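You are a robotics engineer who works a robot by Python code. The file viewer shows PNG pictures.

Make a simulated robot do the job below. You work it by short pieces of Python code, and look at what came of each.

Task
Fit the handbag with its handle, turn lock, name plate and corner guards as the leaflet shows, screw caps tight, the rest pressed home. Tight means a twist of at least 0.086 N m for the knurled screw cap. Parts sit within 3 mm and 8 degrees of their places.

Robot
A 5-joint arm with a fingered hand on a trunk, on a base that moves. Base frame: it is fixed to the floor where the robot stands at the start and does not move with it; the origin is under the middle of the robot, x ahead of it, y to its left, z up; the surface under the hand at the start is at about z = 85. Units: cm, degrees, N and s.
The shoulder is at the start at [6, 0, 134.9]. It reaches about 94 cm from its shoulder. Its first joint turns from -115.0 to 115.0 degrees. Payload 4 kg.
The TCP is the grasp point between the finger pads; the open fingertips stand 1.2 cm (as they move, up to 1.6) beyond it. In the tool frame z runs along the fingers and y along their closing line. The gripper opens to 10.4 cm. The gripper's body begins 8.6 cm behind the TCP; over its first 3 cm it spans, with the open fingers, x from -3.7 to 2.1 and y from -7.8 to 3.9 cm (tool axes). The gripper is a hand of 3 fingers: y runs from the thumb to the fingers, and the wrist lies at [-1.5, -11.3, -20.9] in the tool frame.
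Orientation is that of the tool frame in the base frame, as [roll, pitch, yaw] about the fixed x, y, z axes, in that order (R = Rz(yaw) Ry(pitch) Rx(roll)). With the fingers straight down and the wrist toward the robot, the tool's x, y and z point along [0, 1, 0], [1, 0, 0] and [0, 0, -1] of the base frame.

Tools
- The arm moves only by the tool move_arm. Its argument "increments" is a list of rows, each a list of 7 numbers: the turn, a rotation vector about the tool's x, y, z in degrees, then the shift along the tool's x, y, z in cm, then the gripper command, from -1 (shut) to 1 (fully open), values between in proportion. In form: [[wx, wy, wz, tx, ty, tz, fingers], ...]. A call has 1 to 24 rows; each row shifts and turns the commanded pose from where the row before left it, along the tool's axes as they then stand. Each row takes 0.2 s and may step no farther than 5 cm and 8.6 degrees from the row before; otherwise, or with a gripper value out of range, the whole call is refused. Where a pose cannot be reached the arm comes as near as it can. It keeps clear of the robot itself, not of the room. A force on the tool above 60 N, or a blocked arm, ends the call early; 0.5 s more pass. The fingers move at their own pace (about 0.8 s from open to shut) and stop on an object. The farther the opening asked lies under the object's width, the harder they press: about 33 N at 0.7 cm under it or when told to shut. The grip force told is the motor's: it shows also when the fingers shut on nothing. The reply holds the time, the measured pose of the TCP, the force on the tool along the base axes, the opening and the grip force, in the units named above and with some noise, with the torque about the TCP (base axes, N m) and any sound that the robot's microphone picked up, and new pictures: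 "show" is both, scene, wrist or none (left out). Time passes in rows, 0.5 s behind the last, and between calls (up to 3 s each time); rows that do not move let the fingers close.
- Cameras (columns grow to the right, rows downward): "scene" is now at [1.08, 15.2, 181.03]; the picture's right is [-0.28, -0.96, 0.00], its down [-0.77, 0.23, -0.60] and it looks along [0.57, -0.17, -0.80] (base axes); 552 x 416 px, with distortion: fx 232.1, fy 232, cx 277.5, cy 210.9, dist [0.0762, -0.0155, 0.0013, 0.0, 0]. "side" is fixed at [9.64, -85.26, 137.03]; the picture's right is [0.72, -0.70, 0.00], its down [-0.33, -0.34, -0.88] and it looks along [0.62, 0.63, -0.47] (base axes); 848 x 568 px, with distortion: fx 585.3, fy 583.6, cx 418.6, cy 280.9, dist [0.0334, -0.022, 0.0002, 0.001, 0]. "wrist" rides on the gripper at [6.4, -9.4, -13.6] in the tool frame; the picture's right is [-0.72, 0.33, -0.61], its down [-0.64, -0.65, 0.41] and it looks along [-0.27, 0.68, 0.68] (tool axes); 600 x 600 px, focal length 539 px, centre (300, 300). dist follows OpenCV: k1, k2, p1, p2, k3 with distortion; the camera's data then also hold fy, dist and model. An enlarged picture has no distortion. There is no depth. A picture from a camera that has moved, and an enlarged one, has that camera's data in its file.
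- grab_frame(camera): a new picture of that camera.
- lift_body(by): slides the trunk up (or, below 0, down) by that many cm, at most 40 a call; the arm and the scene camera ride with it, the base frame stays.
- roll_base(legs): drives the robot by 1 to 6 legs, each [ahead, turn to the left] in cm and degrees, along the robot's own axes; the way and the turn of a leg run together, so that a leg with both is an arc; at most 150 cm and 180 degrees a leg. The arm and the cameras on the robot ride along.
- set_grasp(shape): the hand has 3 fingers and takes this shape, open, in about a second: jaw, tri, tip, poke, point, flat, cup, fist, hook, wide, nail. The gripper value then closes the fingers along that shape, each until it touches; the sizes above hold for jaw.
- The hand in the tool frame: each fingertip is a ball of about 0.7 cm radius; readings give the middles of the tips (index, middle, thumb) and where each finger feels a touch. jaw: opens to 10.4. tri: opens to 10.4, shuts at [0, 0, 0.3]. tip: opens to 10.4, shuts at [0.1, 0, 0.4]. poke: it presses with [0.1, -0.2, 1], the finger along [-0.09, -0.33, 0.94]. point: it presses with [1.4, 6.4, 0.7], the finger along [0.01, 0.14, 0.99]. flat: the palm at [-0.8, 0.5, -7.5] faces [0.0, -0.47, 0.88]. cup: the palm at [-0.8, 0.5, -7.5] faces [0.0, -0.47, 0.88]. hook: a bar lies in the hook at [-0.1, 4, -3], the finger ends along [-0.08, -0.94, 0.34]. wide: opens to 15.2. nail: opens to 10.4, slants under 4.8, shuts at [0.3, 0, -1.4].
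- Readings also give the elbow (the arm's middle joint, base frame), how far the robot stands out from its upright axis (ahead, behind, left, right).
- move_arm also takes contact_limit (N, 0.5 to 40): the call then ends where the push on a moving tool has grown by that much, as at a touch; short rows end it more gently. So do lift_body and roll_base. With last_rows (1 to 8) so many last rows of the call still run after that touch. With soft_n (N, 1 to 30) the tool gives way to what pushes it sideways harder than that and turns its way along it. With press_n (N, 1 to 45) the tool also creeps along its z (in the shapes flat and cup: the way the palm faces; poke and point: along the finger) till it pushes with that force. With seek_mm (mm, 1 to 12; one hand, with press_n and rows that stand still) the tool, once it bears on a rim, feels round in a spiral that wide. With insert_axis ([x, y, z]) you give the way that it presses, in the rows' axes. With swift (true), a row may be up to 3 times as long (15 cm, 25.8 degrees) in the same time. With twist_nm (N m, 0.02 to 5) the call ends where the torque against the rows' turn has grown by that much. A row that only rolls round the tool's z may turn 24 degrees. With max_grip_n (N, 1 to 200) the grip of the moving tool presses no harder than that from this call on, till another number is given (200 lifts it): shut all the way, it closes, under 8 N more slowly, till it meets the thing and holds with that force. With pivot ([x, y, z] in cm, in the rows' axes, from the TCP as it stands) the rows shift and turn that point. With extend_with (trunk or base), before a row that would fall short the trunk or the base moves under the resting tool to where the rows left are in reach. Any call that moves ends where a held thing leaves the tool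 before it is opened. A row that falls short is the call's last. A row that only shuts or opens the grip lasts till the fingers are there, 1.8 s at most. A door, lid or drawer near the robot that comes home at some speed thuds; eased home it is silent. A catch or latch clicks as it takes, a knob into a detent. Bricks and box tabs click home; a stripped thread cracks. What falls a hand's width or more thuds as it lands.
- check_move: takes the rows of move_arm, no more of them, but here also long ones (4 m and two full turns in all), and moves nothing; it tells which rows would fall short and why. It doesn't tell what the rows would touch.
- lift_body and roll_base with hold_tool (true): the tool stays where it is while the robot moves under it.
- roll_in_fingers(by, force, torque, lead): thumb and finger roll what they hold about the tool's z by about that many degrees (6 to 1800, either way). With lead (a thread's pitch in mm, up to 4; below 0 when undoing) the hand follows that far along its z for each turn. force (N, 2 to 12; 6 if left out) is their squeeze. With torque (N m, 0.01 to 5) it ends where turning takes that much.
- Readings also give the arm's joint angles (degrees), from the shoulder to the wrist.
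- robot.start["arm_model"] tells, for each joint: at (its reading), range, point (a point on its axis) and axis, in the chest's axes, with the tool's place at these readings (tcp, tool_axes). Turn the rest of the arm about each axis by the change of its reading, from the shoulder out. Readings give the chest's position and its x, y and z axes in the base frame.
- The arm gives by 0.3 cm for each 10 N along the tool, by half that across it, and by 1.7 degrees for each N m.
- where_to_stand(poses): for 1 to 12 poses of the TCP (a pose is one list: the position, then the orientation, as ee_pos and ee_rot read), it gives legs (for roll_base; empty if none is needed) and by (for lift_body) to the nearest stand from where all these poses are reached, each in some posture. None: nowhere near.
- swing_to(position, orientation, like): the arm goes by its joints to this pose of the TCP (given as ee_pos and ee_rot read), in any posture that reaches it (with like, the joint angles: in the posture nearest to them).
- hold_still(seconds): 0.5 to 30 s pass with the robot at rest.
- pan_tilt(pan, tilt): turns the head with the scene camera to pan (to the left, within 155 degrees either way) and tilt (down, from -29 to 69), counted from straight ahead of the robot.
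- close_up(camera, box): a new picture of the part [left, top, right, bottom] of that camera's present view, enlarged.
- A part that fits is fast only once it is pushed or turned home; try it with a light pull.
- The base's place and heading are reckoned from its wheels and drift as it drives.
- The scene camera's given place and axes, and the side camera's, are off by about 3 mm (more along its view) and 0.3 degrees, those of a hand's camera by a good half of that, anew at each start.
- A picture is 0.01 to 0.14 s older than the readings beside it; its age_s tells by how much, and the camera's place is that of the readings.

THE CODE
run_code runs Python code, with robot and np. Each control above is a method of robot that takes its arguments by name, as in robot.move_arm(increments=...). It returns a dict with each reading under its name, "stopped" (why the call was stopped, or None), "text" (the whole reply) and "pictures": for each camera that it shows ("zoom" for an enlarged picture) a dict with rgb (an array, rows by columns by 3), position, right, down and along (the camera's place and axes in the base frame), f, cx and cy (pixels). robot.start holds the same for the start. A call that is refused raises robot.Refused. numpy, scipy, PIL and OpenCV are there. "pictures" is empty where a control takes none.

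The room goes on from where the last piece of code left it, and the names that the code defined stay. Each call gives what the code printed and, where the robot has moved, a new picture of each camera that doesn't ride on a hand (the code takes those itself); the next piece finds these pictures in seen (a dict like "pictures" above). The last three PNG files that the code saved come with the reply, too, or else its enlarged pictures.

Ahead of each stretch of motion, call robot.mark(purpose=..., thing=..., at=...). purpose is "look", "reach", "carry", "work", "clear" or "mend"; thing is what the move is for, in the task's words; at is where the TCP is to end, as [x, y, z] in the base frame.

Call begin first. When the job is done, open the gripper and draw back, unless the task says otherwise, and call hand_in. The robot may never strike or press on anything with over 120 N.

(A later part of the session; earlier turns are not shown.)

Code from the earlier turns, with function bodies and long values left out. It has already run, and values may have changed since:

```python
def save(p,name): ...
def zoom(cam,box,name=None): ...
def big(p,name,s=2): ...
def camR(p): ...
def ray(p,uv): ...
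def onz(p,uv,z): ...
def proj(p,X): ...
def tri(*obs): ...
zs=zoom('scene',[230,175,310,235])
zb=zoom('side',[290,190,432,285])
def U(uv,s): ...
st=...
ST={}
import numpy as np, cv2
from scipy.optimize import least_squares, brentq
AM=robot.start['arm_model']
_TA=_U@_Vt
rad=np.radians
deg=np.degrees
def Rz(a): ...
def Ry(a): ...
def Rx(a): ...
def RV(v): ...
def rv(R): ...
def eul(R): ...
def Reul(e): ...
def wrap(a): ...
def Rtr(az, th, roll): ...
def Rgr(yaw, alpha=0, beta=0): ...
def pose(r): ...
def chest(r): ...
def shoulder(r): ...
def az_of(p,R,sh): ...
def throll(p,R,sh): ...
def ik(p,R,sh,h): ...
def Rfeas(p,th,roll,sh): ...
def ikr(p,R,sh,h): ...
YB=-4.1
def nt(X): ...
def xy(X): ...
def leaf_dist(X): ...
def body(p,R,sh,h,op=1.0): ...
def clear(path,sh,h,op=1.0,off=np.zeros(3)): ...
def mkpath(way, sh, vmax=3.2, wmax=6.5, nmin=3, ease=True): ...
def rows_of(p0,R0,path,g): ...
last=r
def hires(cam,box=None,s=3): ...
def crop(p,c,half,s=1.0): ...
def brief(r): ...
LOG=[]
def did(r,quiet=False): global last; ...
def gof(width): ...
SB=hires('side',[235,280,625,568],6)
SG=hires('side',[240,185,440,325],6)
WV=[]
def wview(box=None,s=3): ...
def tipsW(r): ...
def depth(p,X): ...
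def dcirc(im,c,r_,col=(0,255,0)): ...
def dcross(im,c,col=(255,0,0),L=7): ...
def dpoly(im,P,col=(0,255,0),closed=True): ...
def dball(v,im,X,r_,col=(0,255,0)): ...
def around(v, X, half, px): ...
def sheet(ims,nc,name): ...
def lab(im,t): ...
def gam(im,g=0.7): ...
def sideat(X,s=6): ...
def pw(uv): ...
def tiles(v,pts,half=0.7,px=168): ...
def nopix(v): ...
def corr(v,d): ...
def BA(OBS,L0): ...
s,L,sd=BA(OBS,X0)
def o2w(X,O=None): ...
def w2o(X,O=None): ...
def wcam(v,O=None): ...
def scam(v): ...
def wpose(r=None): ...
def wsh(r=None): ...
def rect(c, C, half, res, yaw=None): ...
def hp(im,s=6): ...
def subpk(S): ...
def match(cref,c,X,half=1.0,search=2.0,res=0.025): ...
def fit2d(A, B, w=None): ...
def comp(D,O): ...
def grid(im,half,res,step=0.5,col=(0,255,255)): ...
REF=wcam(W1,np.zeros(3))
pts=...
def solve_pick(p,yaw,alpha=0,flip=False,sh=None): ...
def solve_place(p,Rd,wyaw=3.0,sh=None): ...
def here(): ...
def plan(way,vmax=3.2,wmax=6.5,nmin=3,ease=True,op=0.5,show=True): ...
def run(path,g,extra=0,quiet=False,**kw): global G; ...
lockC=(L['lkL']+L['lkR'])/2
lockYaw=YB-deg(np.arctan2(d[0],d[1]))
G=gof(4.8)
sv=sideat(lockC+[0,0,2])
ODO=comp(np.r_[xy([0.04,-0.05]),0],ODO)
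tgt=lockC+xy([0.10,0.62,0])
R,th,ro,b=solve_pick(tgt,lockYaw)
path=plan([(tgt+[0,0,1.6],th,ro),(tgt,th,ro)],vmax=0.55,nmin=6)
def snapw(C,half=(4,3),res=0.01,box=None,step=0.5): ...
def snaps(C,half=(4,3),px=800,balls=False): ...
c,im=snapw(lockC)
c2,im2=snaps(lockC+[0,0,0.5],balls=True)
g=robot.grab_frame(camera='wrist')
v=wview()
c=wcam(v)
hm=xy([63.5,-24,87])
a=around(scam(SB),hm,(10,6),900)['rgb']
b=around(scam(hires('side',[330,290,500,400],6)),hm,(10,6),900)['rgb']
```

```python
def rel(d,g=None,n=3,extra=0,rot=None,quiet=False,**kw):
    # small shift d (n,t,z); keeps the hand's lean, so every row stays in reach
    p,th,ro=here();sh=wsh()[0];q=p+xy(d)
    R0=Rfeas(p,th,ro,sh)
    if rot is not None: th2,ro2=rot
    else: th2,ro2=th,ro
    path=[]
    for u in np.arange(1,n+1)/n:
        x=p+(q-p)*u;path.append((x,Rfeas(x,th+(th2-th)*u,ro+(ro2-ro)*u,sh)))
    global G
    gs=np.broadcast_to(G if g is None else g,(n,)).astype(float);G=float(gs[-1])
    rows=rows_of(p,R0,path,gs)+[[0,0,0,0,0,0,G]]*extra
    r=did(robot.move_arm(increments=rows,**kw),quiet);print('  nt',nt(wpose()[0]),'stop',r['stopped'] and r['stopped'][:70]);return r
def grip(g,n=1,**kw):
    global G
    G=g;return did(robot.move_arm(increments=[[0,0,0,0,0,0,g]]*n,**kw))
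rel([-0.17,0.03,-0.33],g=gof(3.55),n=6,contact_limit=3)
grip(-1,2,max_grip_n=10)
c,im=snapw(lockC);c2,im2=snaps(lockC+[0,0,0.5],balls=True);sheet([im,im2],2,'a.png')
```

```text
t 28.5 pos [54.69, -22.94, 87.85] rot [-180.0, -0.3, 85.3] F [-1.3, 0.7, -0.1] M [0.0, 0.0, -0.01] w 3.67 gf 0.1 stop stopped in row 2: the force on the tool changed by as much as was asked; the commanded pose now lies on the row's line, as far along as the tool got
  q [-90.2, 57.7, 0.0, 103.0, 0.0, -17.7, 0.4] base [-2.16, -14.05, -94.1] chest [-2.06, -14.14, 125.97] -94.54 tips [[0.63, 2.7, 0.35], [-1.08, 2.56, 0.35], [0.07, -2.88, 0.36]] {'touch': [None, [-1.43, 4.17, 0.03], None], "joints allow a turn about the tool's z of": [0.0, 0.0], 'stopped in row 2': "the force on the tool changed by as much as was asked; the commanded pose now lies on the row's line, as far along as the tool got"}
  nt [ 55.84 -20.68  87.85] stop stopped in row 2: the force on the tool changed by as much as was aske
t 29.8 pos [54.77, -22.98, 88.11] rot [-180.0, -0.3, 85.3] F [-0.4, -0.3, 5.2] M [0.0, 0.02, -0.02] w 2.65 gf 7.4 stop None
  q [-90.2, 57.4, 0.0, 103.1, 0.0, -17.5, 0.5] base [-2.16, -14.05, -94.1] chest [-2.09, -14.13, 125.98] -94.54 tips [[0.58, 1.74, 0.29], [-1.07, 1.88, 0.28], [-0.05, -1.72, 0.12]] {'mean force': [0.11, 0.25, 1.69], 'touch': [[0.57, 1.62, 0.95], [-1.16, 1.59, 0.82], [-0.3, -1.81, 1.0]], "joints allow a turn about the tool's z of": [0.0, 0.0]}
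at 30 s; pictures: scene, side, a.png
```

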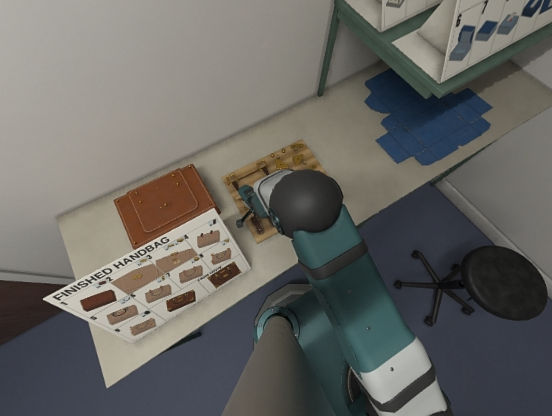

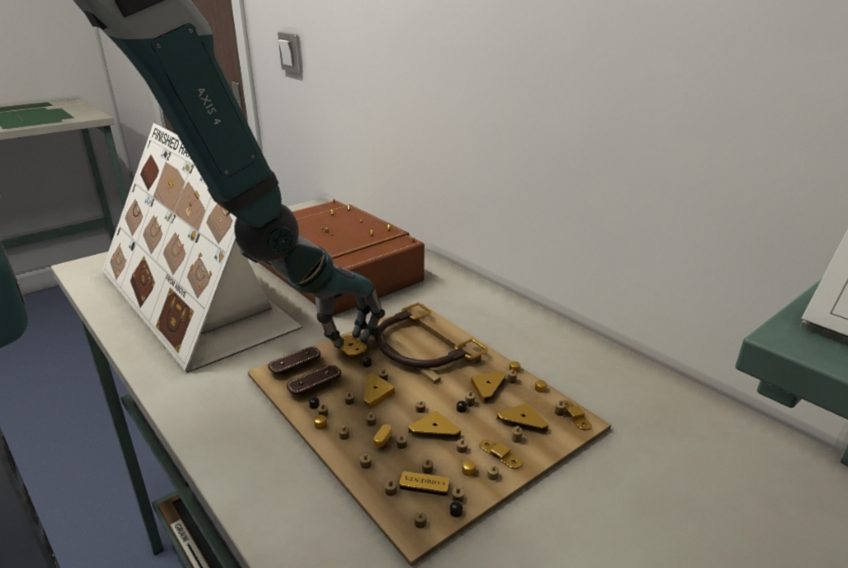

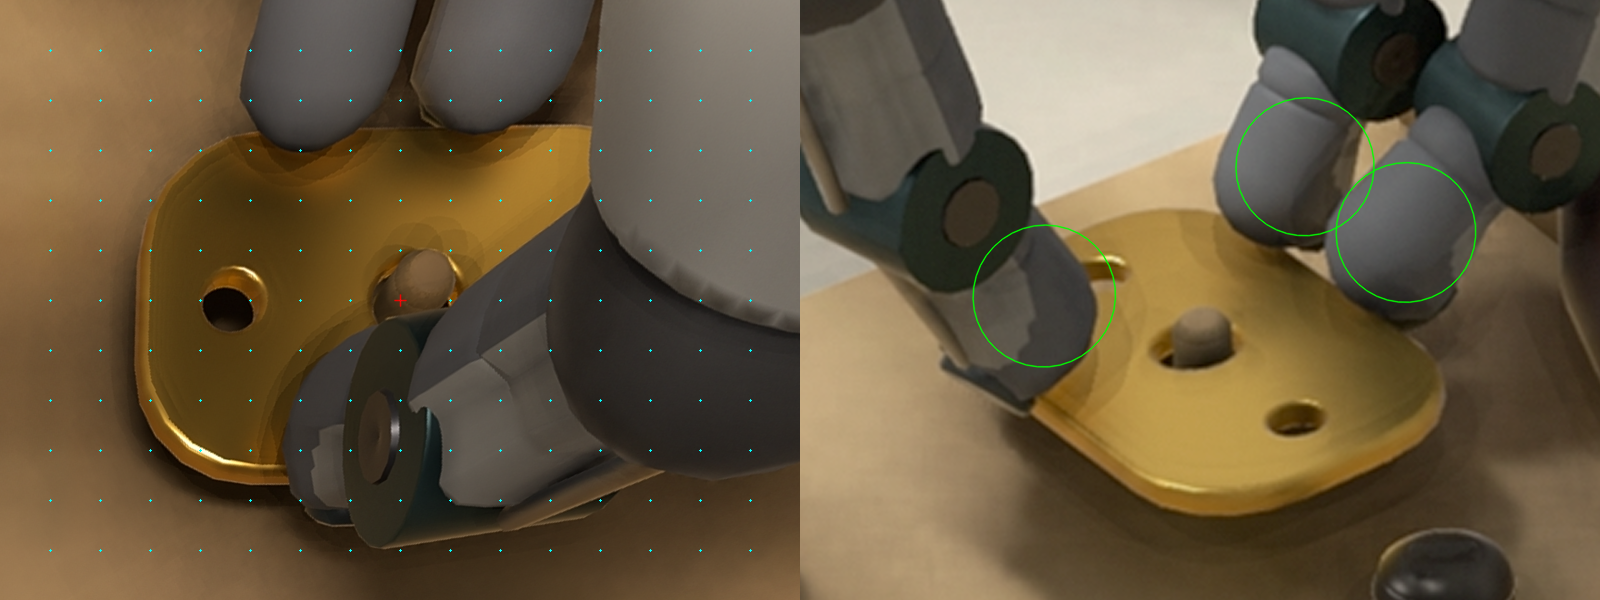

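```python
robot.mark(purpose='mend',thing='lock plate',at=[54.0,-25.0,90.5])
rel([0,-0.3,2.6],g=[gof(2.9),gof(3.6),gof(4.5),gof(5.5)],n=4,quiet=True)
did(robot.set_grasp(shape='tip'));G=1
c2,im2=snaps(lockC+[0,0,4],half=(9,6.5),px=800,balls=True)
c,im=snapw(lockC)
sheet([im,im2],2,'a.png')
```

```text
nt [ 55.73 -21.09  90.44] stop None
t 32.0 pos [54.56, -23.34, 90.45] rot [179.8, -0.5, 85.0] F [0.1, -0.3, 0.3] M [-0.01, 0.0, 0.01] w 9.65 gf 0.1 stop None
  q [-89.9, 53.6, 0.0, 105.2, 0.0, -15.9, 0.6] base [-2.16, -14.05, -94.1] chest [-2.04, -14.14, 125.98] -94.54 tips [[-0.03, 5.77, 0.23], [-0.88, -0.39, -4.32], [0.02, -5.9, 0.21]] {}
at 33 s; pictures: scene, side, a.png
```

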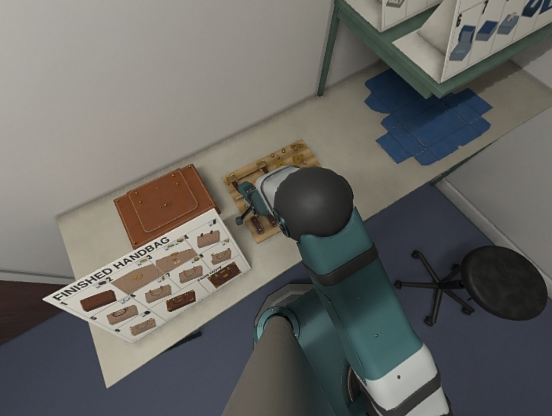

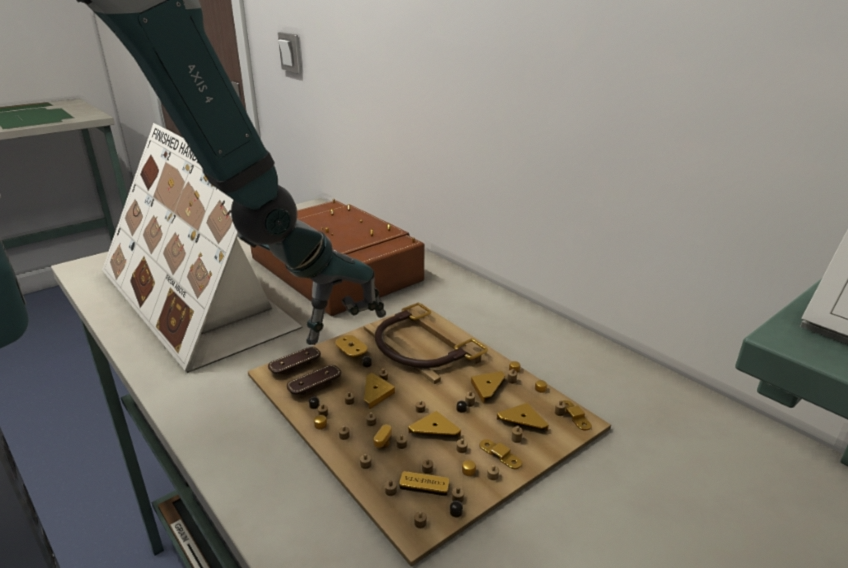

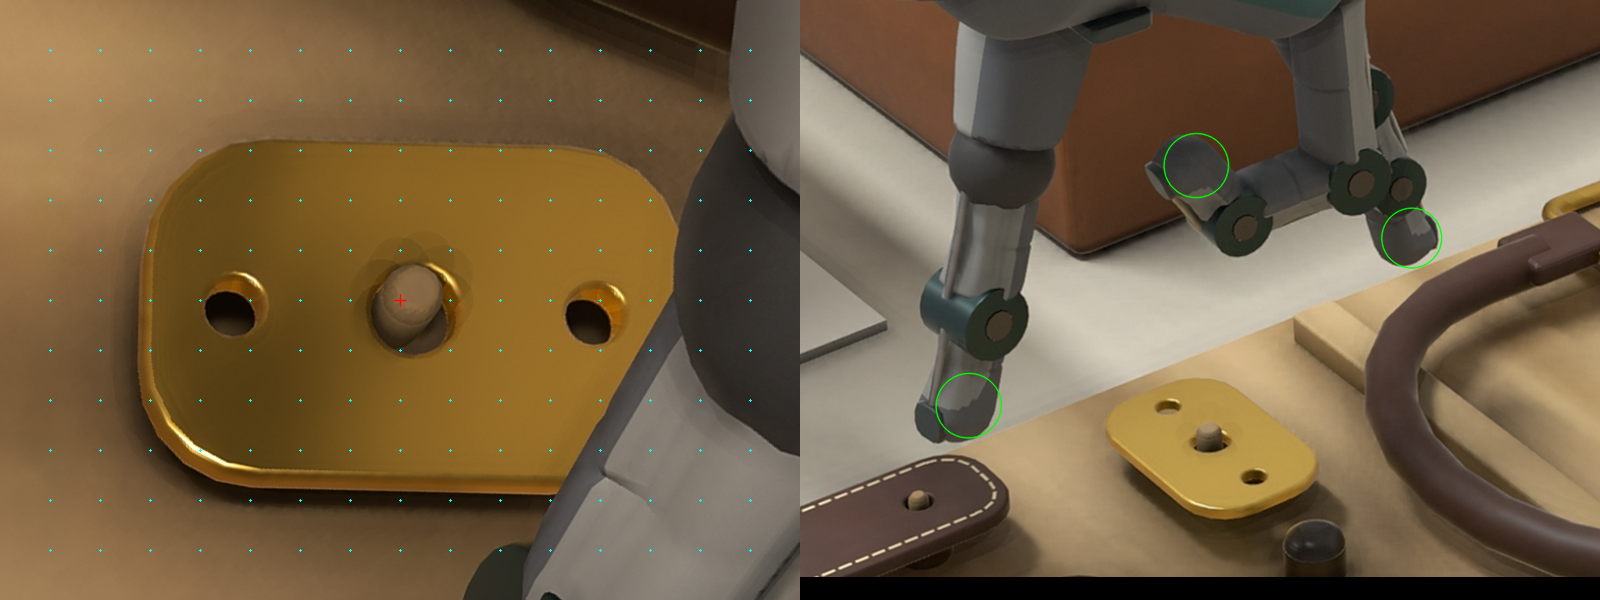

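```python
robot.mark(purpose='reach',thing='lock plate',at=[54.0,-25.1,87.2])
tgt=lockC+xy([-0.08,-0.16+0.12,0]);tgt[2]=87.22
R,th,ro,b=solve_pick(tgt,YB-1.6);print(th,ro,b)
path=plan([(tgt+[0,0,1.8],th,ro),(tgt,th,ro)],vmax=0.5,nmin=9)
run(path,gof(4.1),contact_limit=4)
c,im=snapw(lockC);c2,im2=snaps(lockC+[0,0,0.5],balls=True);sheet([im,im2],2,'a.png')
```

```text
37.00147482800233 -0.6183673651871432 0.37250814353303774
rows 9 clear {'fore': 9.2, 'upper': 31.1, 'hand': 8.8, 'cam': 2.4, 'tip': 16.8, 'fing': 13.7} qmin [-90.  54. 103. -18.  -1.  48.] qmax [-89.7  58.2 105.2 -16.    0.2  49.1]
t 35.7 pos [54.48, -23.42, 87.35] rot [-179.9, 0.2, 85.6] F [0.4, 0.3, -0.4] M [0.02, -0.01, 0.0] w 4.12 gf 0.1 stop None
  q [-89.8, 58.5, 0.0, 102.7, 0.0, -18.1, -0.4] base [-2.16, -14.05, -94.1] chest [-2.04, -14.14, 125.98] -94.54 tips [[-0.06, 2.85, 0.41], [-0.93, -0.41, -4.66], [0.03, -2.82, 0.28]] {"joints allow a turn about the tool's z of": [0.0, 0.0]}
  nt [ 55.66 -21.17  87.35] err [0.02 0.06 0.13] rot err [ 0.18  0.08 -0.05]
at 36 s; pictures: scene, side, a.png
```

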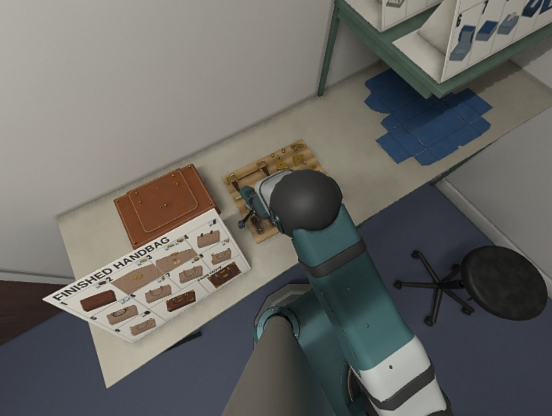

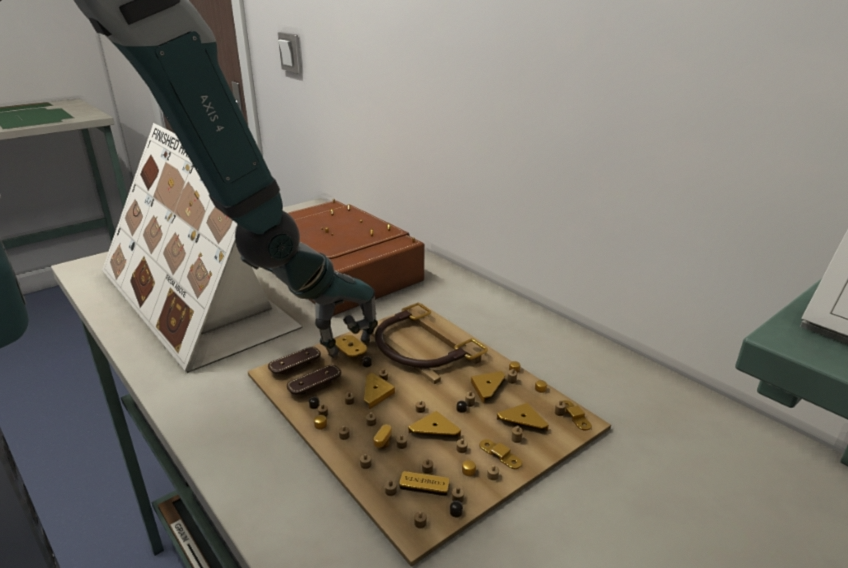

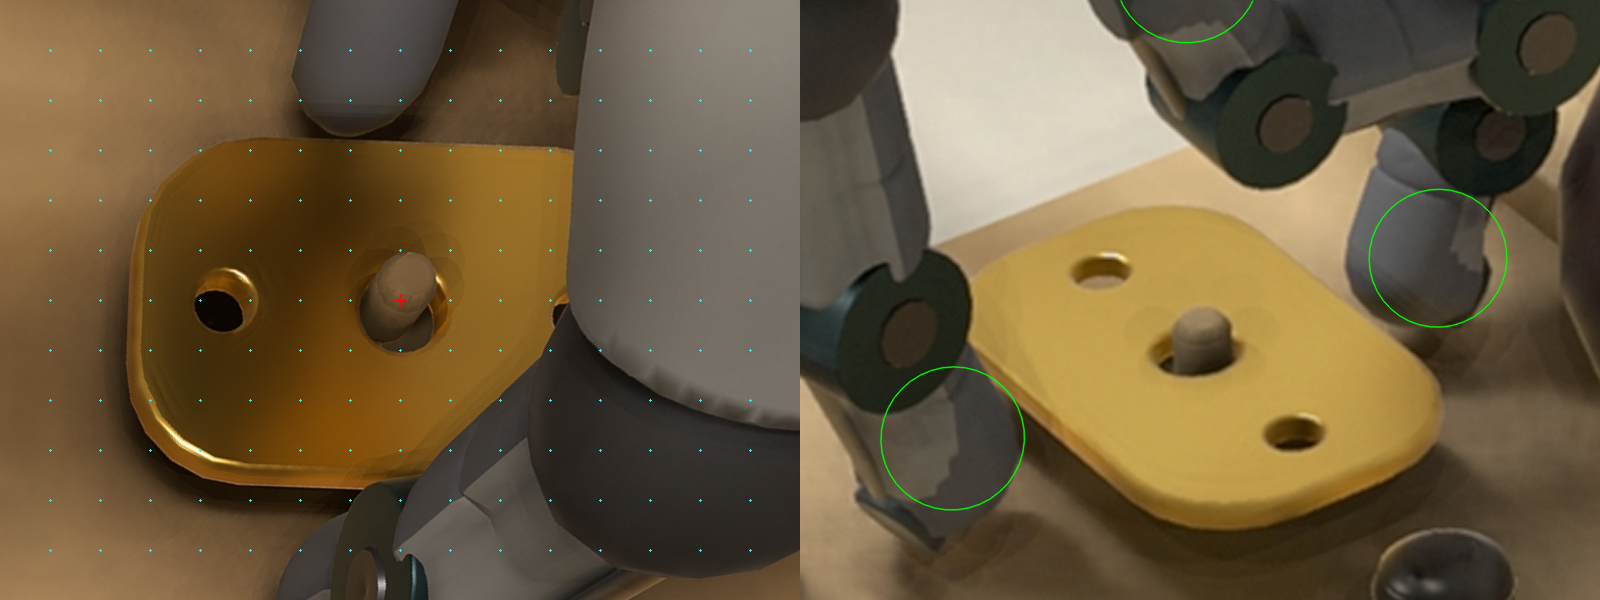

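```python
grip(-1,2,max_grip_n=10)
c,im=snapw(lockC);c2,im2=snaps(lockC+[0,0,0.5],balls=True)
Pg,Rg=wpose()
ok=last['gripper_width']>2.9
if ok:
    robot.mark(purpose='carry',thing='lock plate',at=[68.5,-0.1,94.6])
    rel([0,0,2.0],n=4)
    c3,im3=snapw(lockC+(wpose()[0]-Pg));c4,im4=snaps(lockC+[0,0,2.5],balls=True)
    sheet([im,im2,im3,im4],2,'a.png')
else: sheet([im,im2],2,'a.png')
```

```text
t 37.2 pos [54.46, -23.43, 87.34] rot [-179.9, 0.2, 85.6] F [-0.2, 0.2, 0.4] M [-0.06, 0.0, -0.01] w 3.12 gf 9.7 stop None
  q [-89.8, 58.5, 0.0, 102.7, 0.0, -18.1, -0.4] base [-2.16, -14.05, -94.1] chest [-2.04, -14.14, 125.98] -94.54 tips [[0.07, 2.31, 0.35], [-0.87, -0.36, -5.37], [-0.02, -2.13, 0.29]] {'mean force': [0.07, -0.03, 0.11], 'touch': [[0.1, 1.84, 0.41], None, [0.0, -1.45, 0.3]], "joints allow a turn about the tool's z of": [0.0, 0.0]}
t 38.4 pos [54.58, -23.42, 89.28] rot [-179.9, 0.2, 85.6] F [-0.1, -0.5, -0.1] M [0.0, 0.01, 0.04] w 3.16 gf 9.8 stop None
  q [-89.8, 55.4, 0.0, 104.3, 0.0, -16.7, -0.4] base [-2.16, -14.05, -94.1] chest [-2.04, -14.13, 125.98] -94.54 tips [[0.07, 2.31, 0.35], [-0.85, -0.21, -5.79], [-0.02, -2.13, 0.29]] {'touch': [[0.13, 1.93, 0.38], None, [-0.04, -1.52, 0.35]], "joints allow a turn about the tool's z of": [0.0, 0.0]}
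  nt [ 55.76 -21.17  89.28] stop None
at 38 s; pictures: scene, side, a.png
```

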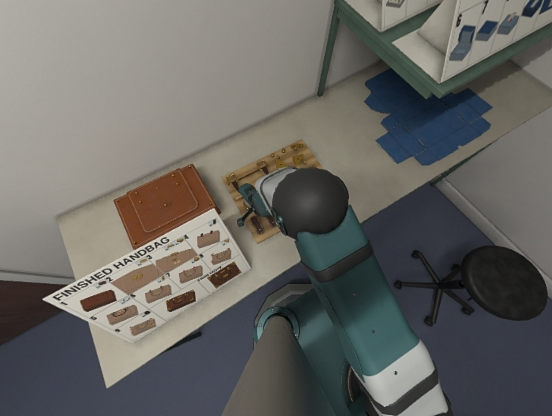

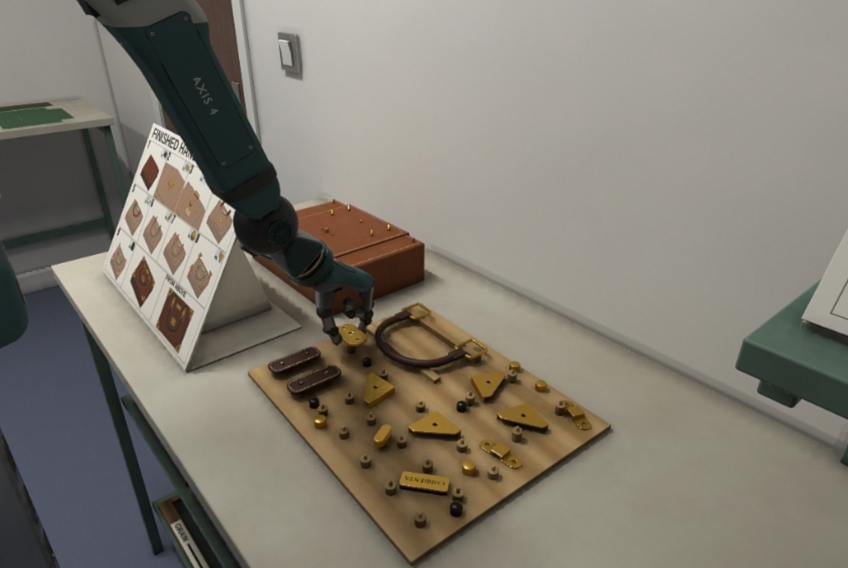

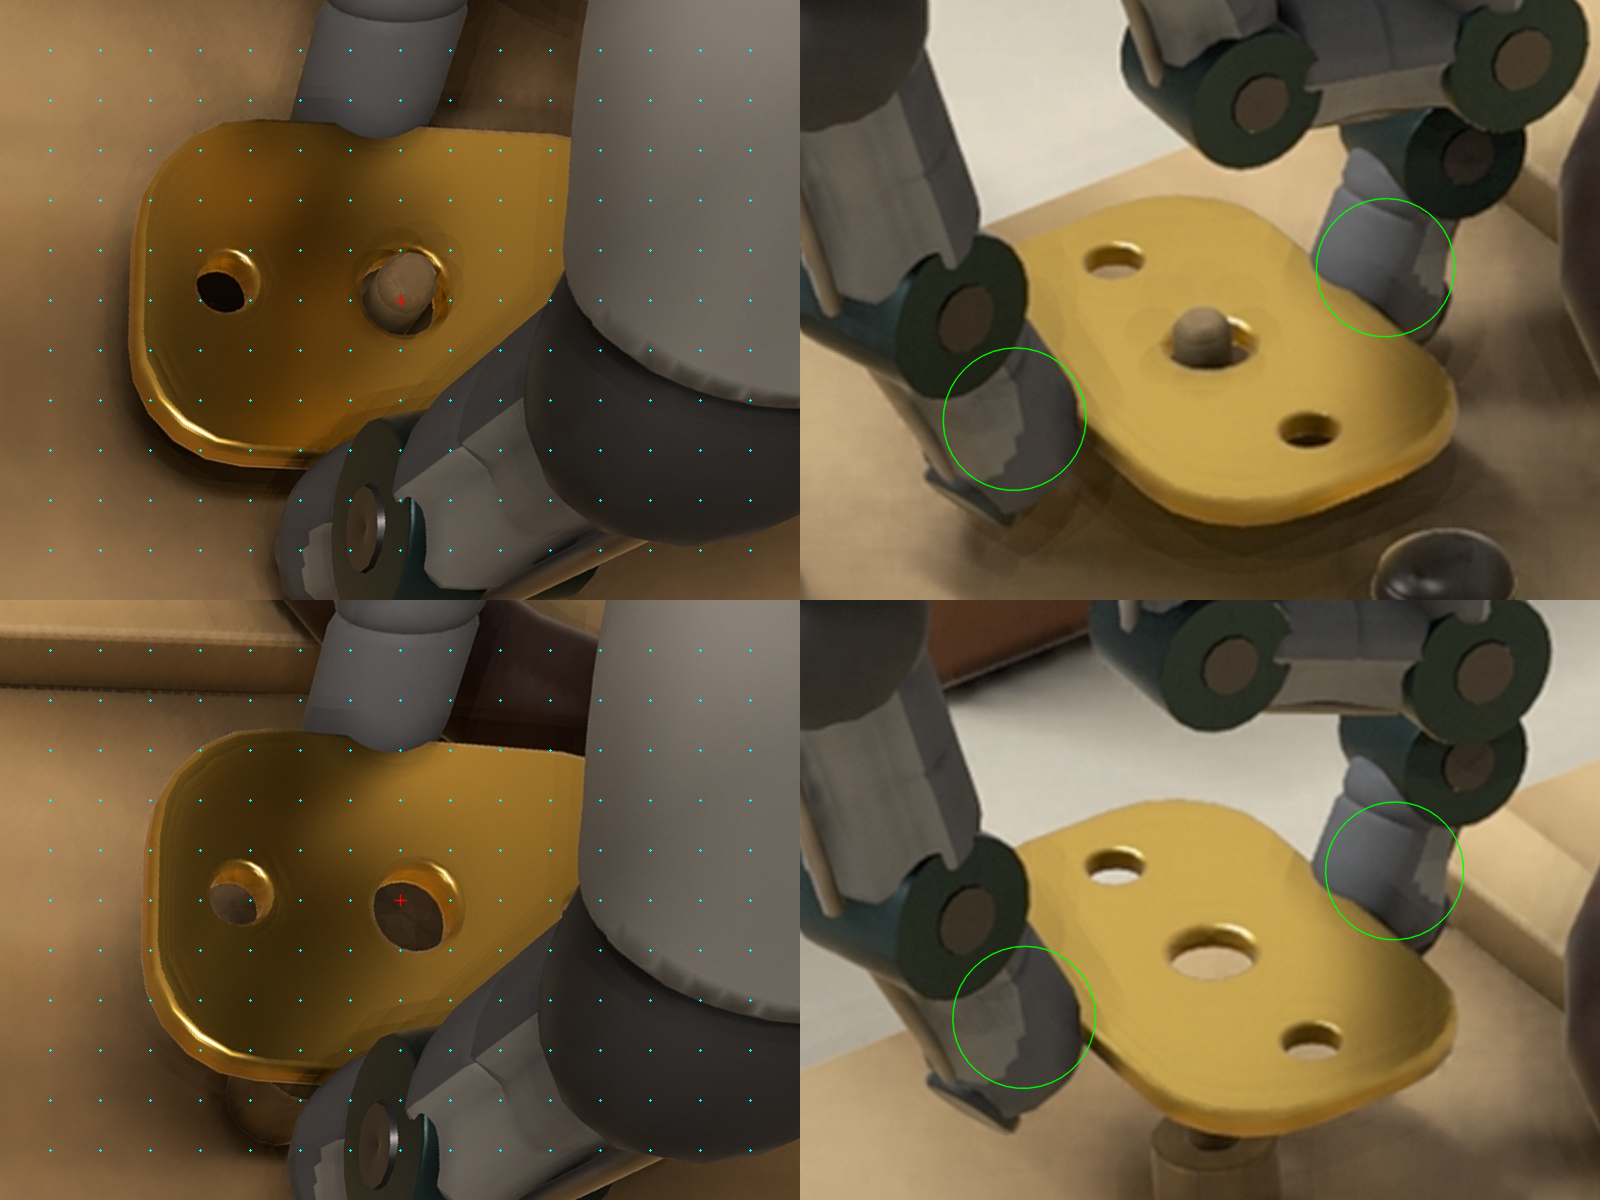

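```python
src7=r'''
def base_now():
    c,h=chest(last);c=o2w(c);return nt(c)[:2],h+ODO[2]-YB     # n,t and heading from the table's normal
def sim_legs(legs,c=None,h=None,steps=10):
    if c is None: c,h=base_now()
    c=np.array(c,float);out=[(c.copy(),h)]
    for d,a in legs:
        for i in range(steps):
            hm=h+a/steps/2;c=c+d/steps*np.array([np.cos(rad(hm)),np.sin(rad(hm))]);h+=a/steps;out.append((c.copy(),h))
    return out
def sh_of(c,h,z=None): return xy([c[0]+6*np.cos(rad(h)),c[1]+6*np.sin(rad(h)),wsh()[0][2] if z is None else z])
def leg_for(p,R,hend=-90.0):
    # one arc along the table after which pose (p,R) is in the arm's plane
    c,h=base_now()
    def f(d):
        c2,h2=sim_legs([[d,hend-h]])[-1];return throll(p,R,sh_of(c2,h2))[2]
    c0=c[1]-nt(p)[1]
    ds=np.linspace(c0-90,c0+90,61);fs=[f(d) for d in ds]
    k=[i for i in range(60) if fs[i]*fs[i+1]<=0];i=min(k,key=lambda i:abs(ds[i]-c0))
    d=brentq(f,ds[i],ds[i+1]);return [[float(d),float(hend-h)]]
def ride(legs,op=0.4,P=None):
    # leaflet clearance and end pose when the arm rides along
    p,R=wpose() if P is None else P;c0,h0=base_now();best={}
    for c,h in sim_legs(legs,steps=16):
        M=Rz(h-h0);q=xy(np.r_[c,0])+M@(p-xy(np.r_[c0,0]))
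        for k,x in clear([(q,M@R)],sh_of(c,h),h+YB,op).items(): best[k]=min(best.get(k,99),float(x))
    print('legs',np.round(legs,1).tolist(),'end base',c,round(h,1),'tcp',nt(q),'clear',best)
    return q,M@R,sh_of(c,h),h+YB
def drive(legs,**kw):
    r=did(robot.roll_base(legs=[[round(float(a),2),round(float(b),2)] for a,b in legs],**kw));print('  base',*base_now(),'tcp',nt(wpose()[0]));return r
'''
open('kin7.py','w').write(src7);exec(src7)
post=xy([68.3,4.8,94.5])
Rd=Rgr(YB+0.7,0,0.3);pd=post+xy([0,0.15,2.2])
p,th,ro=here()
path=plan([(p+xy([2,0,5.5]),th,ro),(xy([67.5,-21.2,99.5]),th,ro)],vmax=2.6)
legs=leg_for(pd,Rd);ride(legs,P=path[-1])
run(path,-1)
drive(legs)
v=wview();save(cv2.resize(v['rgb'],(900,900),interpolation=cv2.INTER_AREA),'a.png')
```

```text
rows 8 clear {'fore': 9.5, 'upper': 33.3, 'hand': 8.7, 'cam': 2.4, 'tip': 16.5, 'fing': 13.5} qmin [-90.  48.  80. -15.  -0.  48.] qmax [-89.8  54.1 104.6   8.8  -0.5  57.9]
legs [[-23.7, 1.8]] end base [-0.87  9.11] -90.0 tcp [68.04  4.67 99.5 ] clear {'fore': 7.2, 'upper': 31.1, 'hand': 7.1, 'cam': 6.3, 'tip': 19.0, 'fing': 14.8}
t 40.6 pos [66.44, -23.98, 99.35] rot [179.9, 0.3, 86.2] F [-0.3, -0.2, -0.4] M [0.0, 0.03, -0.01] w 3.14 gf 10.7 stop None
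  q [-90.2, 54.5, 0.0, 80.2, 0.0, 8.1, -0.7] base [-2.16, -14.05, -94.1] chest [-2.04, -14.14, 125.98] -94.54 tips [[0.07, 2.31, 0.35], [-0.85, -0.21, -5.79], [-0.02, -2.13, 0.29]] {'touch': [[0.13, 1.92, 0.39], None, [-0.01, -1.54, 0.35]], "joints allow a turn about the tool's z of": [0.0, 0.0]}
  nt [ 67.63 -21.16  99.35] err [ 0.13  0.04 -0.15] rot err [-0.04 -0.2   0.3 ]
t 42.4 pos [68.18, 1.41, 99.34] rot [179.8, 0.4, 88.2] F [0.0, 0.0, -0.2] M [0.01, 0.01, 0.03] w 3.14 gf 9.6 stop None
  q [-90.2, 54.5, 0.0, 80.3, 0.0, 8.0, -0.7] base [-0.43, 8.82, -92.6] chest [-0.55, 8.78, 125.93] -92.5 tips [[0.02, 2.2, 0.34], [-1.03, -0.16, -5.89], [0.07, -2.15, 0.29]] {'touch': [[0.09, 1.81, 0.37], None, [0.09, -1.62, 0.29]]}
  base [-0.85  8.35] -89.7519901522363 tcp [68.15  4.28 99.34]
at 42 s; pictures: scene, side, a.png
```

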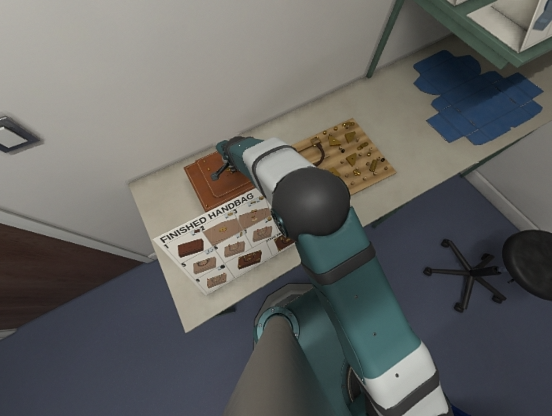

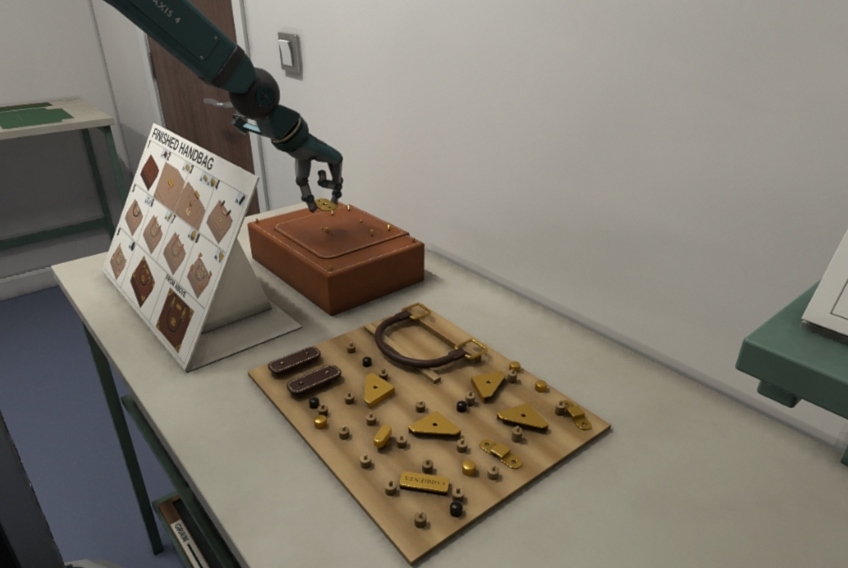

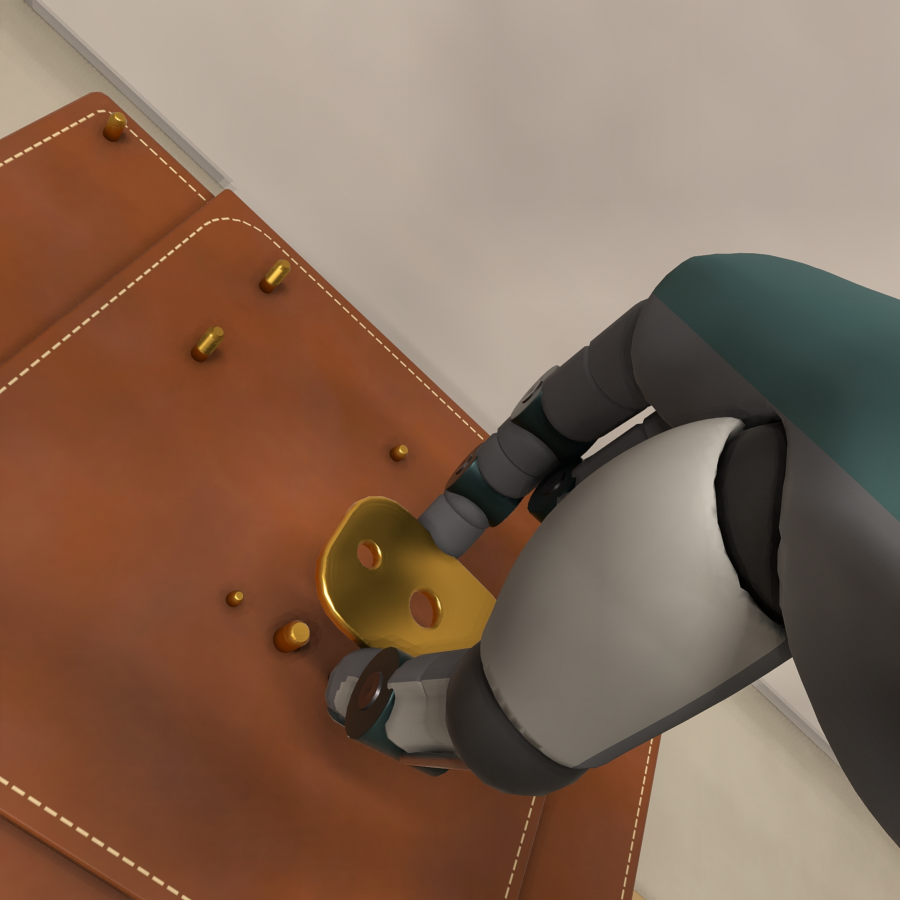

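```python
VB1=v
P=wpose()[0]
c,im=snapw(P-[0,0,0.2]);c2,im2=snaps(P-[0,0,2.3],half=(5.3,4),balls=True);sheet([im,im2],2,'a.png')
BAGN={k:ST[k].copy() for k in ('cBL','LB','LF','name','post','pL')}
csW,i1=tiles(wcam(VB1),BAGN,1.5,240);csS,i2=tiles(scam(SG),BAGN,1.5,240)
sheet(i1+i2,6,'b.png')
```

```text
at 42 s; pictures: a.png, b.png
```

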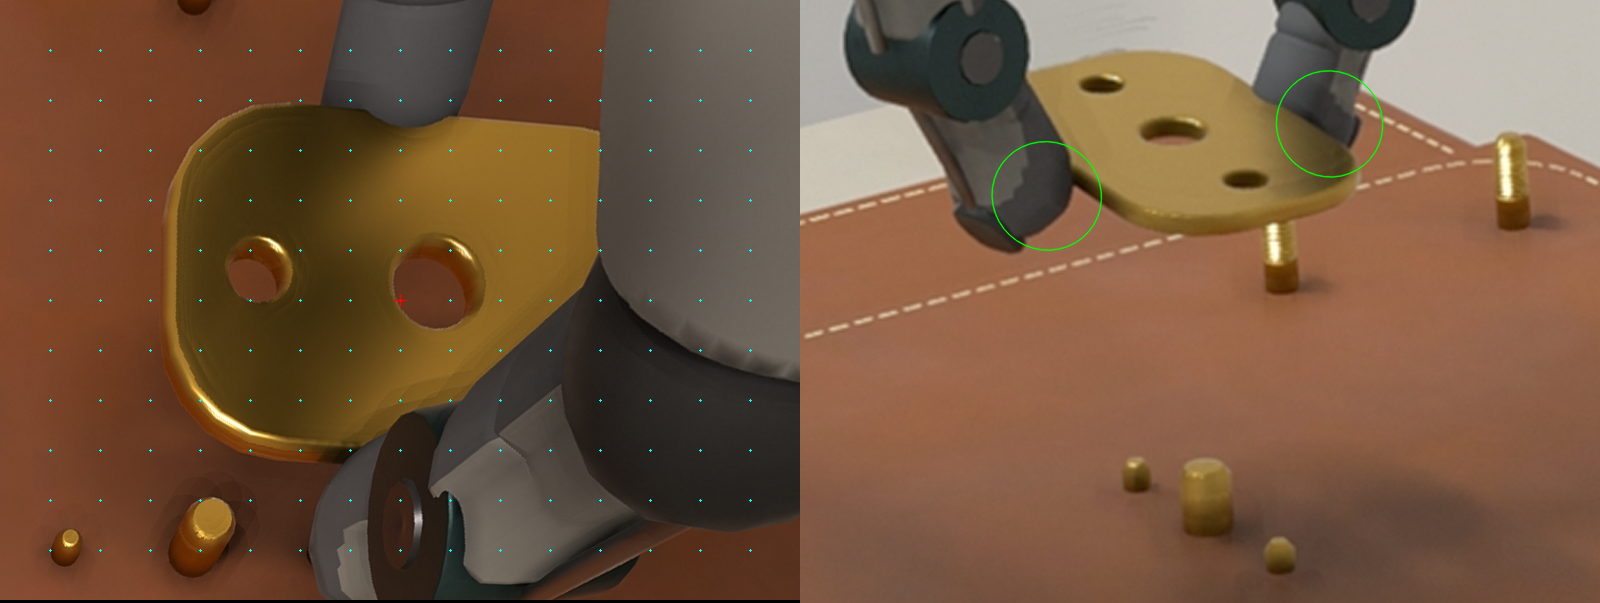

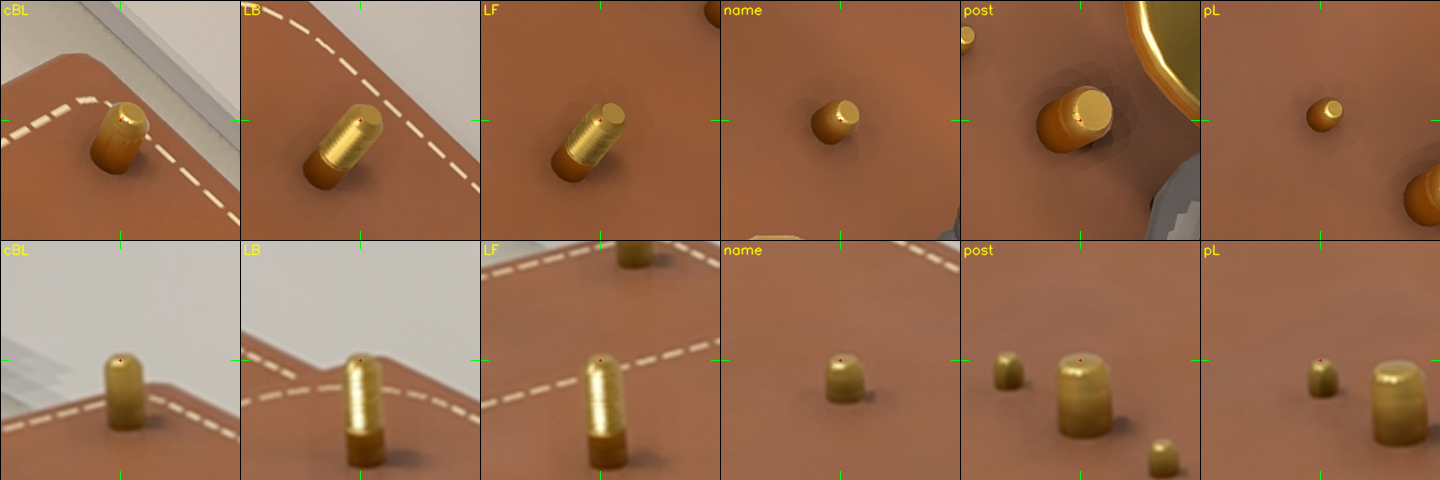

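```python
def r2uv(c,C,uv,half=(4,3),res=0.01):
    # pixel of a top view -> pixel of its camera
    Q=np.asarray(C)+xy([-(uv[1]-half[1]/res)*res,-(uv[0]-half[0]/res)*res,0]);return proj(c,Q)
C=P-[0,0,0.2]
H={}
for n,a,b in [('hc',(438,281),(373,130)),('hl',(260,268),(302,83)),('post',(213,518),(406,466)),('pL',(70,537),(335,462))]:
    H[n],e=tri((c,r2uv(c,C,a)),(c2,b));print(n,nt(H[n]),np.round(e,2))
d=nt(H['hl']-H['hc']);print('plate yaw',-deg(np.arctan2(d[0],d[1])),'tilt',deg(np.arctan2(d[2],d[1])),d)
print('TCP',nt(P),eul(wpose()[1]))
kw=dict(cBL=(128,112),LB=(368,116),LF=(613,114),name=(849,111),post=(1094,110),pL=(1334,109))
ks=dict(cBL=(123,358),LB=(361,358),LF=(603,359),name=(843,360),post=(1082,361),pL=(1322,363))
for n in kw:
    X,e=tri((csW[n],np.array(kw[n])%240),(csS[n],np.array(ks[n])%240));print(n,nt(X),np.round(e,2),nt(ST[n]))
# side camera alone, heights as seen
for k,(a,b,cc) in st.items(): print(k,nt(tri((zs,U(a,2)),(scam(zb),U(b,1.5)))[0]))
```

```text
hc [67.92  4.15 99.59] [0.07 0.07]
hl [67.94  5.92 99.74] [0.07 0.07]
post [68.41  4.75 94.53] [0.09 0.09]
pL [68.4   6.55 94.04] [0.11 0.11]
plate yaw -0.6109308544166515 tilt 4.784053303368248 [0.02 1.77 0.15]
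TCP [68.15  4.28 99.34] [179.8    0.4   86.85]
cBL [78.35 17.96 94.35] [0.05 0.05] [78.26 17.95 94.3 ]
LB [77.78 11.44 95.1 ] [0.04 0.04] [77.75 11.47 95.03]
LF [73.83 11.45 95.11] [0.07 0.07] [73.76 11.5  95.04]
name [76.14  4.73 94.17] [0.07 0.07] [76.05  4.74 94.13]
post [68.4   4.76 94.54] [0.1 0.1] [68.31  4.8  94.5 ]
pL [68.39  6.54 94.05] [0.11 0.11] [68.28  6.57 94.05]
cBL [78.4  17.93 94.35]
cBR [78.47 -8.65 94.18]
LB [77.89 11.44 95.08]
LF [73.9  11.48 95.07]
RB [77.88 -2.06 94.98]
RF [73.89 -2.06 95.  ]
name [76.2   4.71 94.17]
post [68.45  4.77 94.51]
pL [68.42  6.55 94.06]
pR [68.42  2.96 94.02]
at 42 s; pictures: none, as the robot has not moved
```

```python
for vv in WV[4:]:
    p,R=pose(vv['r']);print(R.T@(vv['position']-p),vv['position'],vv['r']['ee_pos'],rv(camR(vv)@R@(camR(WV[1])@pose(WV[1]['r'])[1]).T))
r=did(robot.hold_still(seconds=0.5))
g=robot.grab_frame(camera='wrist')['pictures']['wrist'];p,R=pose(r);print(g['position'],R.T@(g['position']-p))
def fk(q,c,h):
    q=np.array(q);dq=q-np.array(AM['at']);M=np.eye(3);t=np.zeros(3)
    for i in (0,1,3,5,6):
        a=np.array(AM['axis'][i]);a=a/np.linalg.norm(a);Ri=RV(a*dq[i]);pt=np.array(AM['point'][i]);t=t+M@(pt-Ri@pt);M=M@Ri
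    return c+Rz(h)@(M@np.array(AM['tcp'])+t),Rz(h)@M@_TA.T
for l in LOG[1:]:
    p,R=fk(l['joint angles'],*chest(l));print(np.array(l['ee_pos']),np.array(l['ee_pos'])-p,rv(pose(l)[1]@R.T),l['chest axes'][2])
```

```text
[  6.24  -9.41 -13.59] [ 45.79 -16.   101.47] [54.71, -22.95, 87.89] [ 0.01  0.07 -0.05]
[  6.24  -9.41 -13.59] [ 45.79 -16.   101.47] [54.71, -22.95, 87.89] [ 0.01  0.07 -0.05]
[  6.33  -9.54 -13.48] [ 45.77 -15.96 101.62] [54.77, -22.98, 88.11] [-0.1  -0.15 -0.04]
[  6.49  -9.46 -13.55] [ 45.64 -16.16 104.02] [54.56, -23.34, 90.45] [0.26 0.   0.04]
[  6.48  -9.34 -13.35] [ 45.69 -16.2  100.69] [54.48, -23.42, 87.35] [ 0.06 -0.01  0.01]
[  6.48  -9.34 -13.35] [ 45.67 -16.21 100.68] [54.46, -23.43, 87.34] [ 0.07 -0.    0.01]
[  6.41  -9.61 -13.43] [ 45.52 -16.25 102.7 ] [54.58, -23.42, 89.28] [-0.04 -0.13  0.05]
[  6.24  -9.49 -13.7 ] [ 58.85   8.04 112.96] [68.18, 1.41, 99.34] [ 0.02 -0.04 -0.11]
[  6.24  -9.49 -13.7 ] [ 58.85   8.04 112.96] [68.18, 1.41, 99.34] [ 0.02 -0.04 -0.11]
t 42.9 pos [68.17, 1.45, 99.34] rot [179.8, 0.4, 88.2] F [-1.0, 0.3, -0.9] M [0.0, 0.0, 0.02] w 3.14 gf 9.7 stop None
  q [-90.2, 54.5, 0.0, 80.3, 0.0, 8.0, -0.7] base [-0.43, 8.81, -92.7] chest [-0.52, 8.79, 125.92] -92.56 tips [[0.02, 2.2, 0.34], [-1.03, -0.16, -5.89], [0.07, -2.15, 0.29]] {'mean force': [-0.3, -0.2, -0.27], 'touch': [[0.04, 1.81, 0.45], None, [0.14, -1.59, 0.35]]}
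[ 58.88   8.16 112.79] [  6.32  -9.45 -13.53]
[ 52.01 -28.02 111.11] [-0.08  0.12 -0.04] [0.   0.01 0.1 ] [0.0002, -0.0001, 1.0]
[ 52.6  -26.42 110.97] [ 0.05 -0.   -0.07] [ 0.04 -0.01 -0.07] [0.0002, -0.0006, 1.0]
[ 52.61 -26.3  101.98] [-0.08 -0.06 -0.16] [ 0.04 -0.01 -0.06] [0.0001, 0.0, 1.0]
[ 54.61 -23.36  90.3 ] [ 0.06  0.1  -0.03] [ 0.11 -0.1  -0.02] [0.0003, 0.0, 1.0]
[ 54.71 -22.95  87.89] [-0.02 -0.02  0.06] [-0.05 -0.09 -0.04] [0.0, 0.0001, 1.0]
[ 54.69 -22.94  87.85] [-0.02 -0.    0.04] [ 0.06  0.   -0.04] [0.0001, 0.0, 1.0]
[ 54.77 -22.98  88.11] [ 0.06 -0.06  0.08] [0.   0.01 0.03] [-0.0002, 0.0001, 1.0]
[ 54.56 -23.34  90.44] [-0.12 -0.12 -0.08] [ 0.14 -0.01  0.12] [0.0004, 0.0, 1.0]
[ 54.56 -23.34  90.45] [-0.1  -0.12 -0.07] [ 0.13 -0.1   0.12] [0.0003, 0.0, 1.0]
[ 54.48 -23.42  87.35] [-0.09 -0.04  0.12] [0.04 0.   0.02] [0.0003, 0.0, 1.0]
[ 54.46 -23.43  87.34] [-0.11 -0.05  0.11] [0.04 0.   0.02] [0.0003, 0.0, 1.0]
[ 54.58 -23.42  89.28] [-0.04 -0.05 -0.02] [0.05 0.1  0.02] [0.0002, 0.0001, 1.0]
[ 66.44 -23.98  99.35] [-0.   -0.09 -0.13] [ 0.13  0.1  -0.02] [0.0002, 0.0, 1.0]
[68.18  1.41 99.34] [-0.02 -0.07 -0.04] [ 0.02  0.01 -0.06] [0.0003, -0.0009, 1.0]
[68.17  1.45 99.34] [-0.05  0.04 -0.03] [0.02 0.01 0.  ] [0.0003, 0.0, 1.0]
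at 43 s; pictures: scene, side
```

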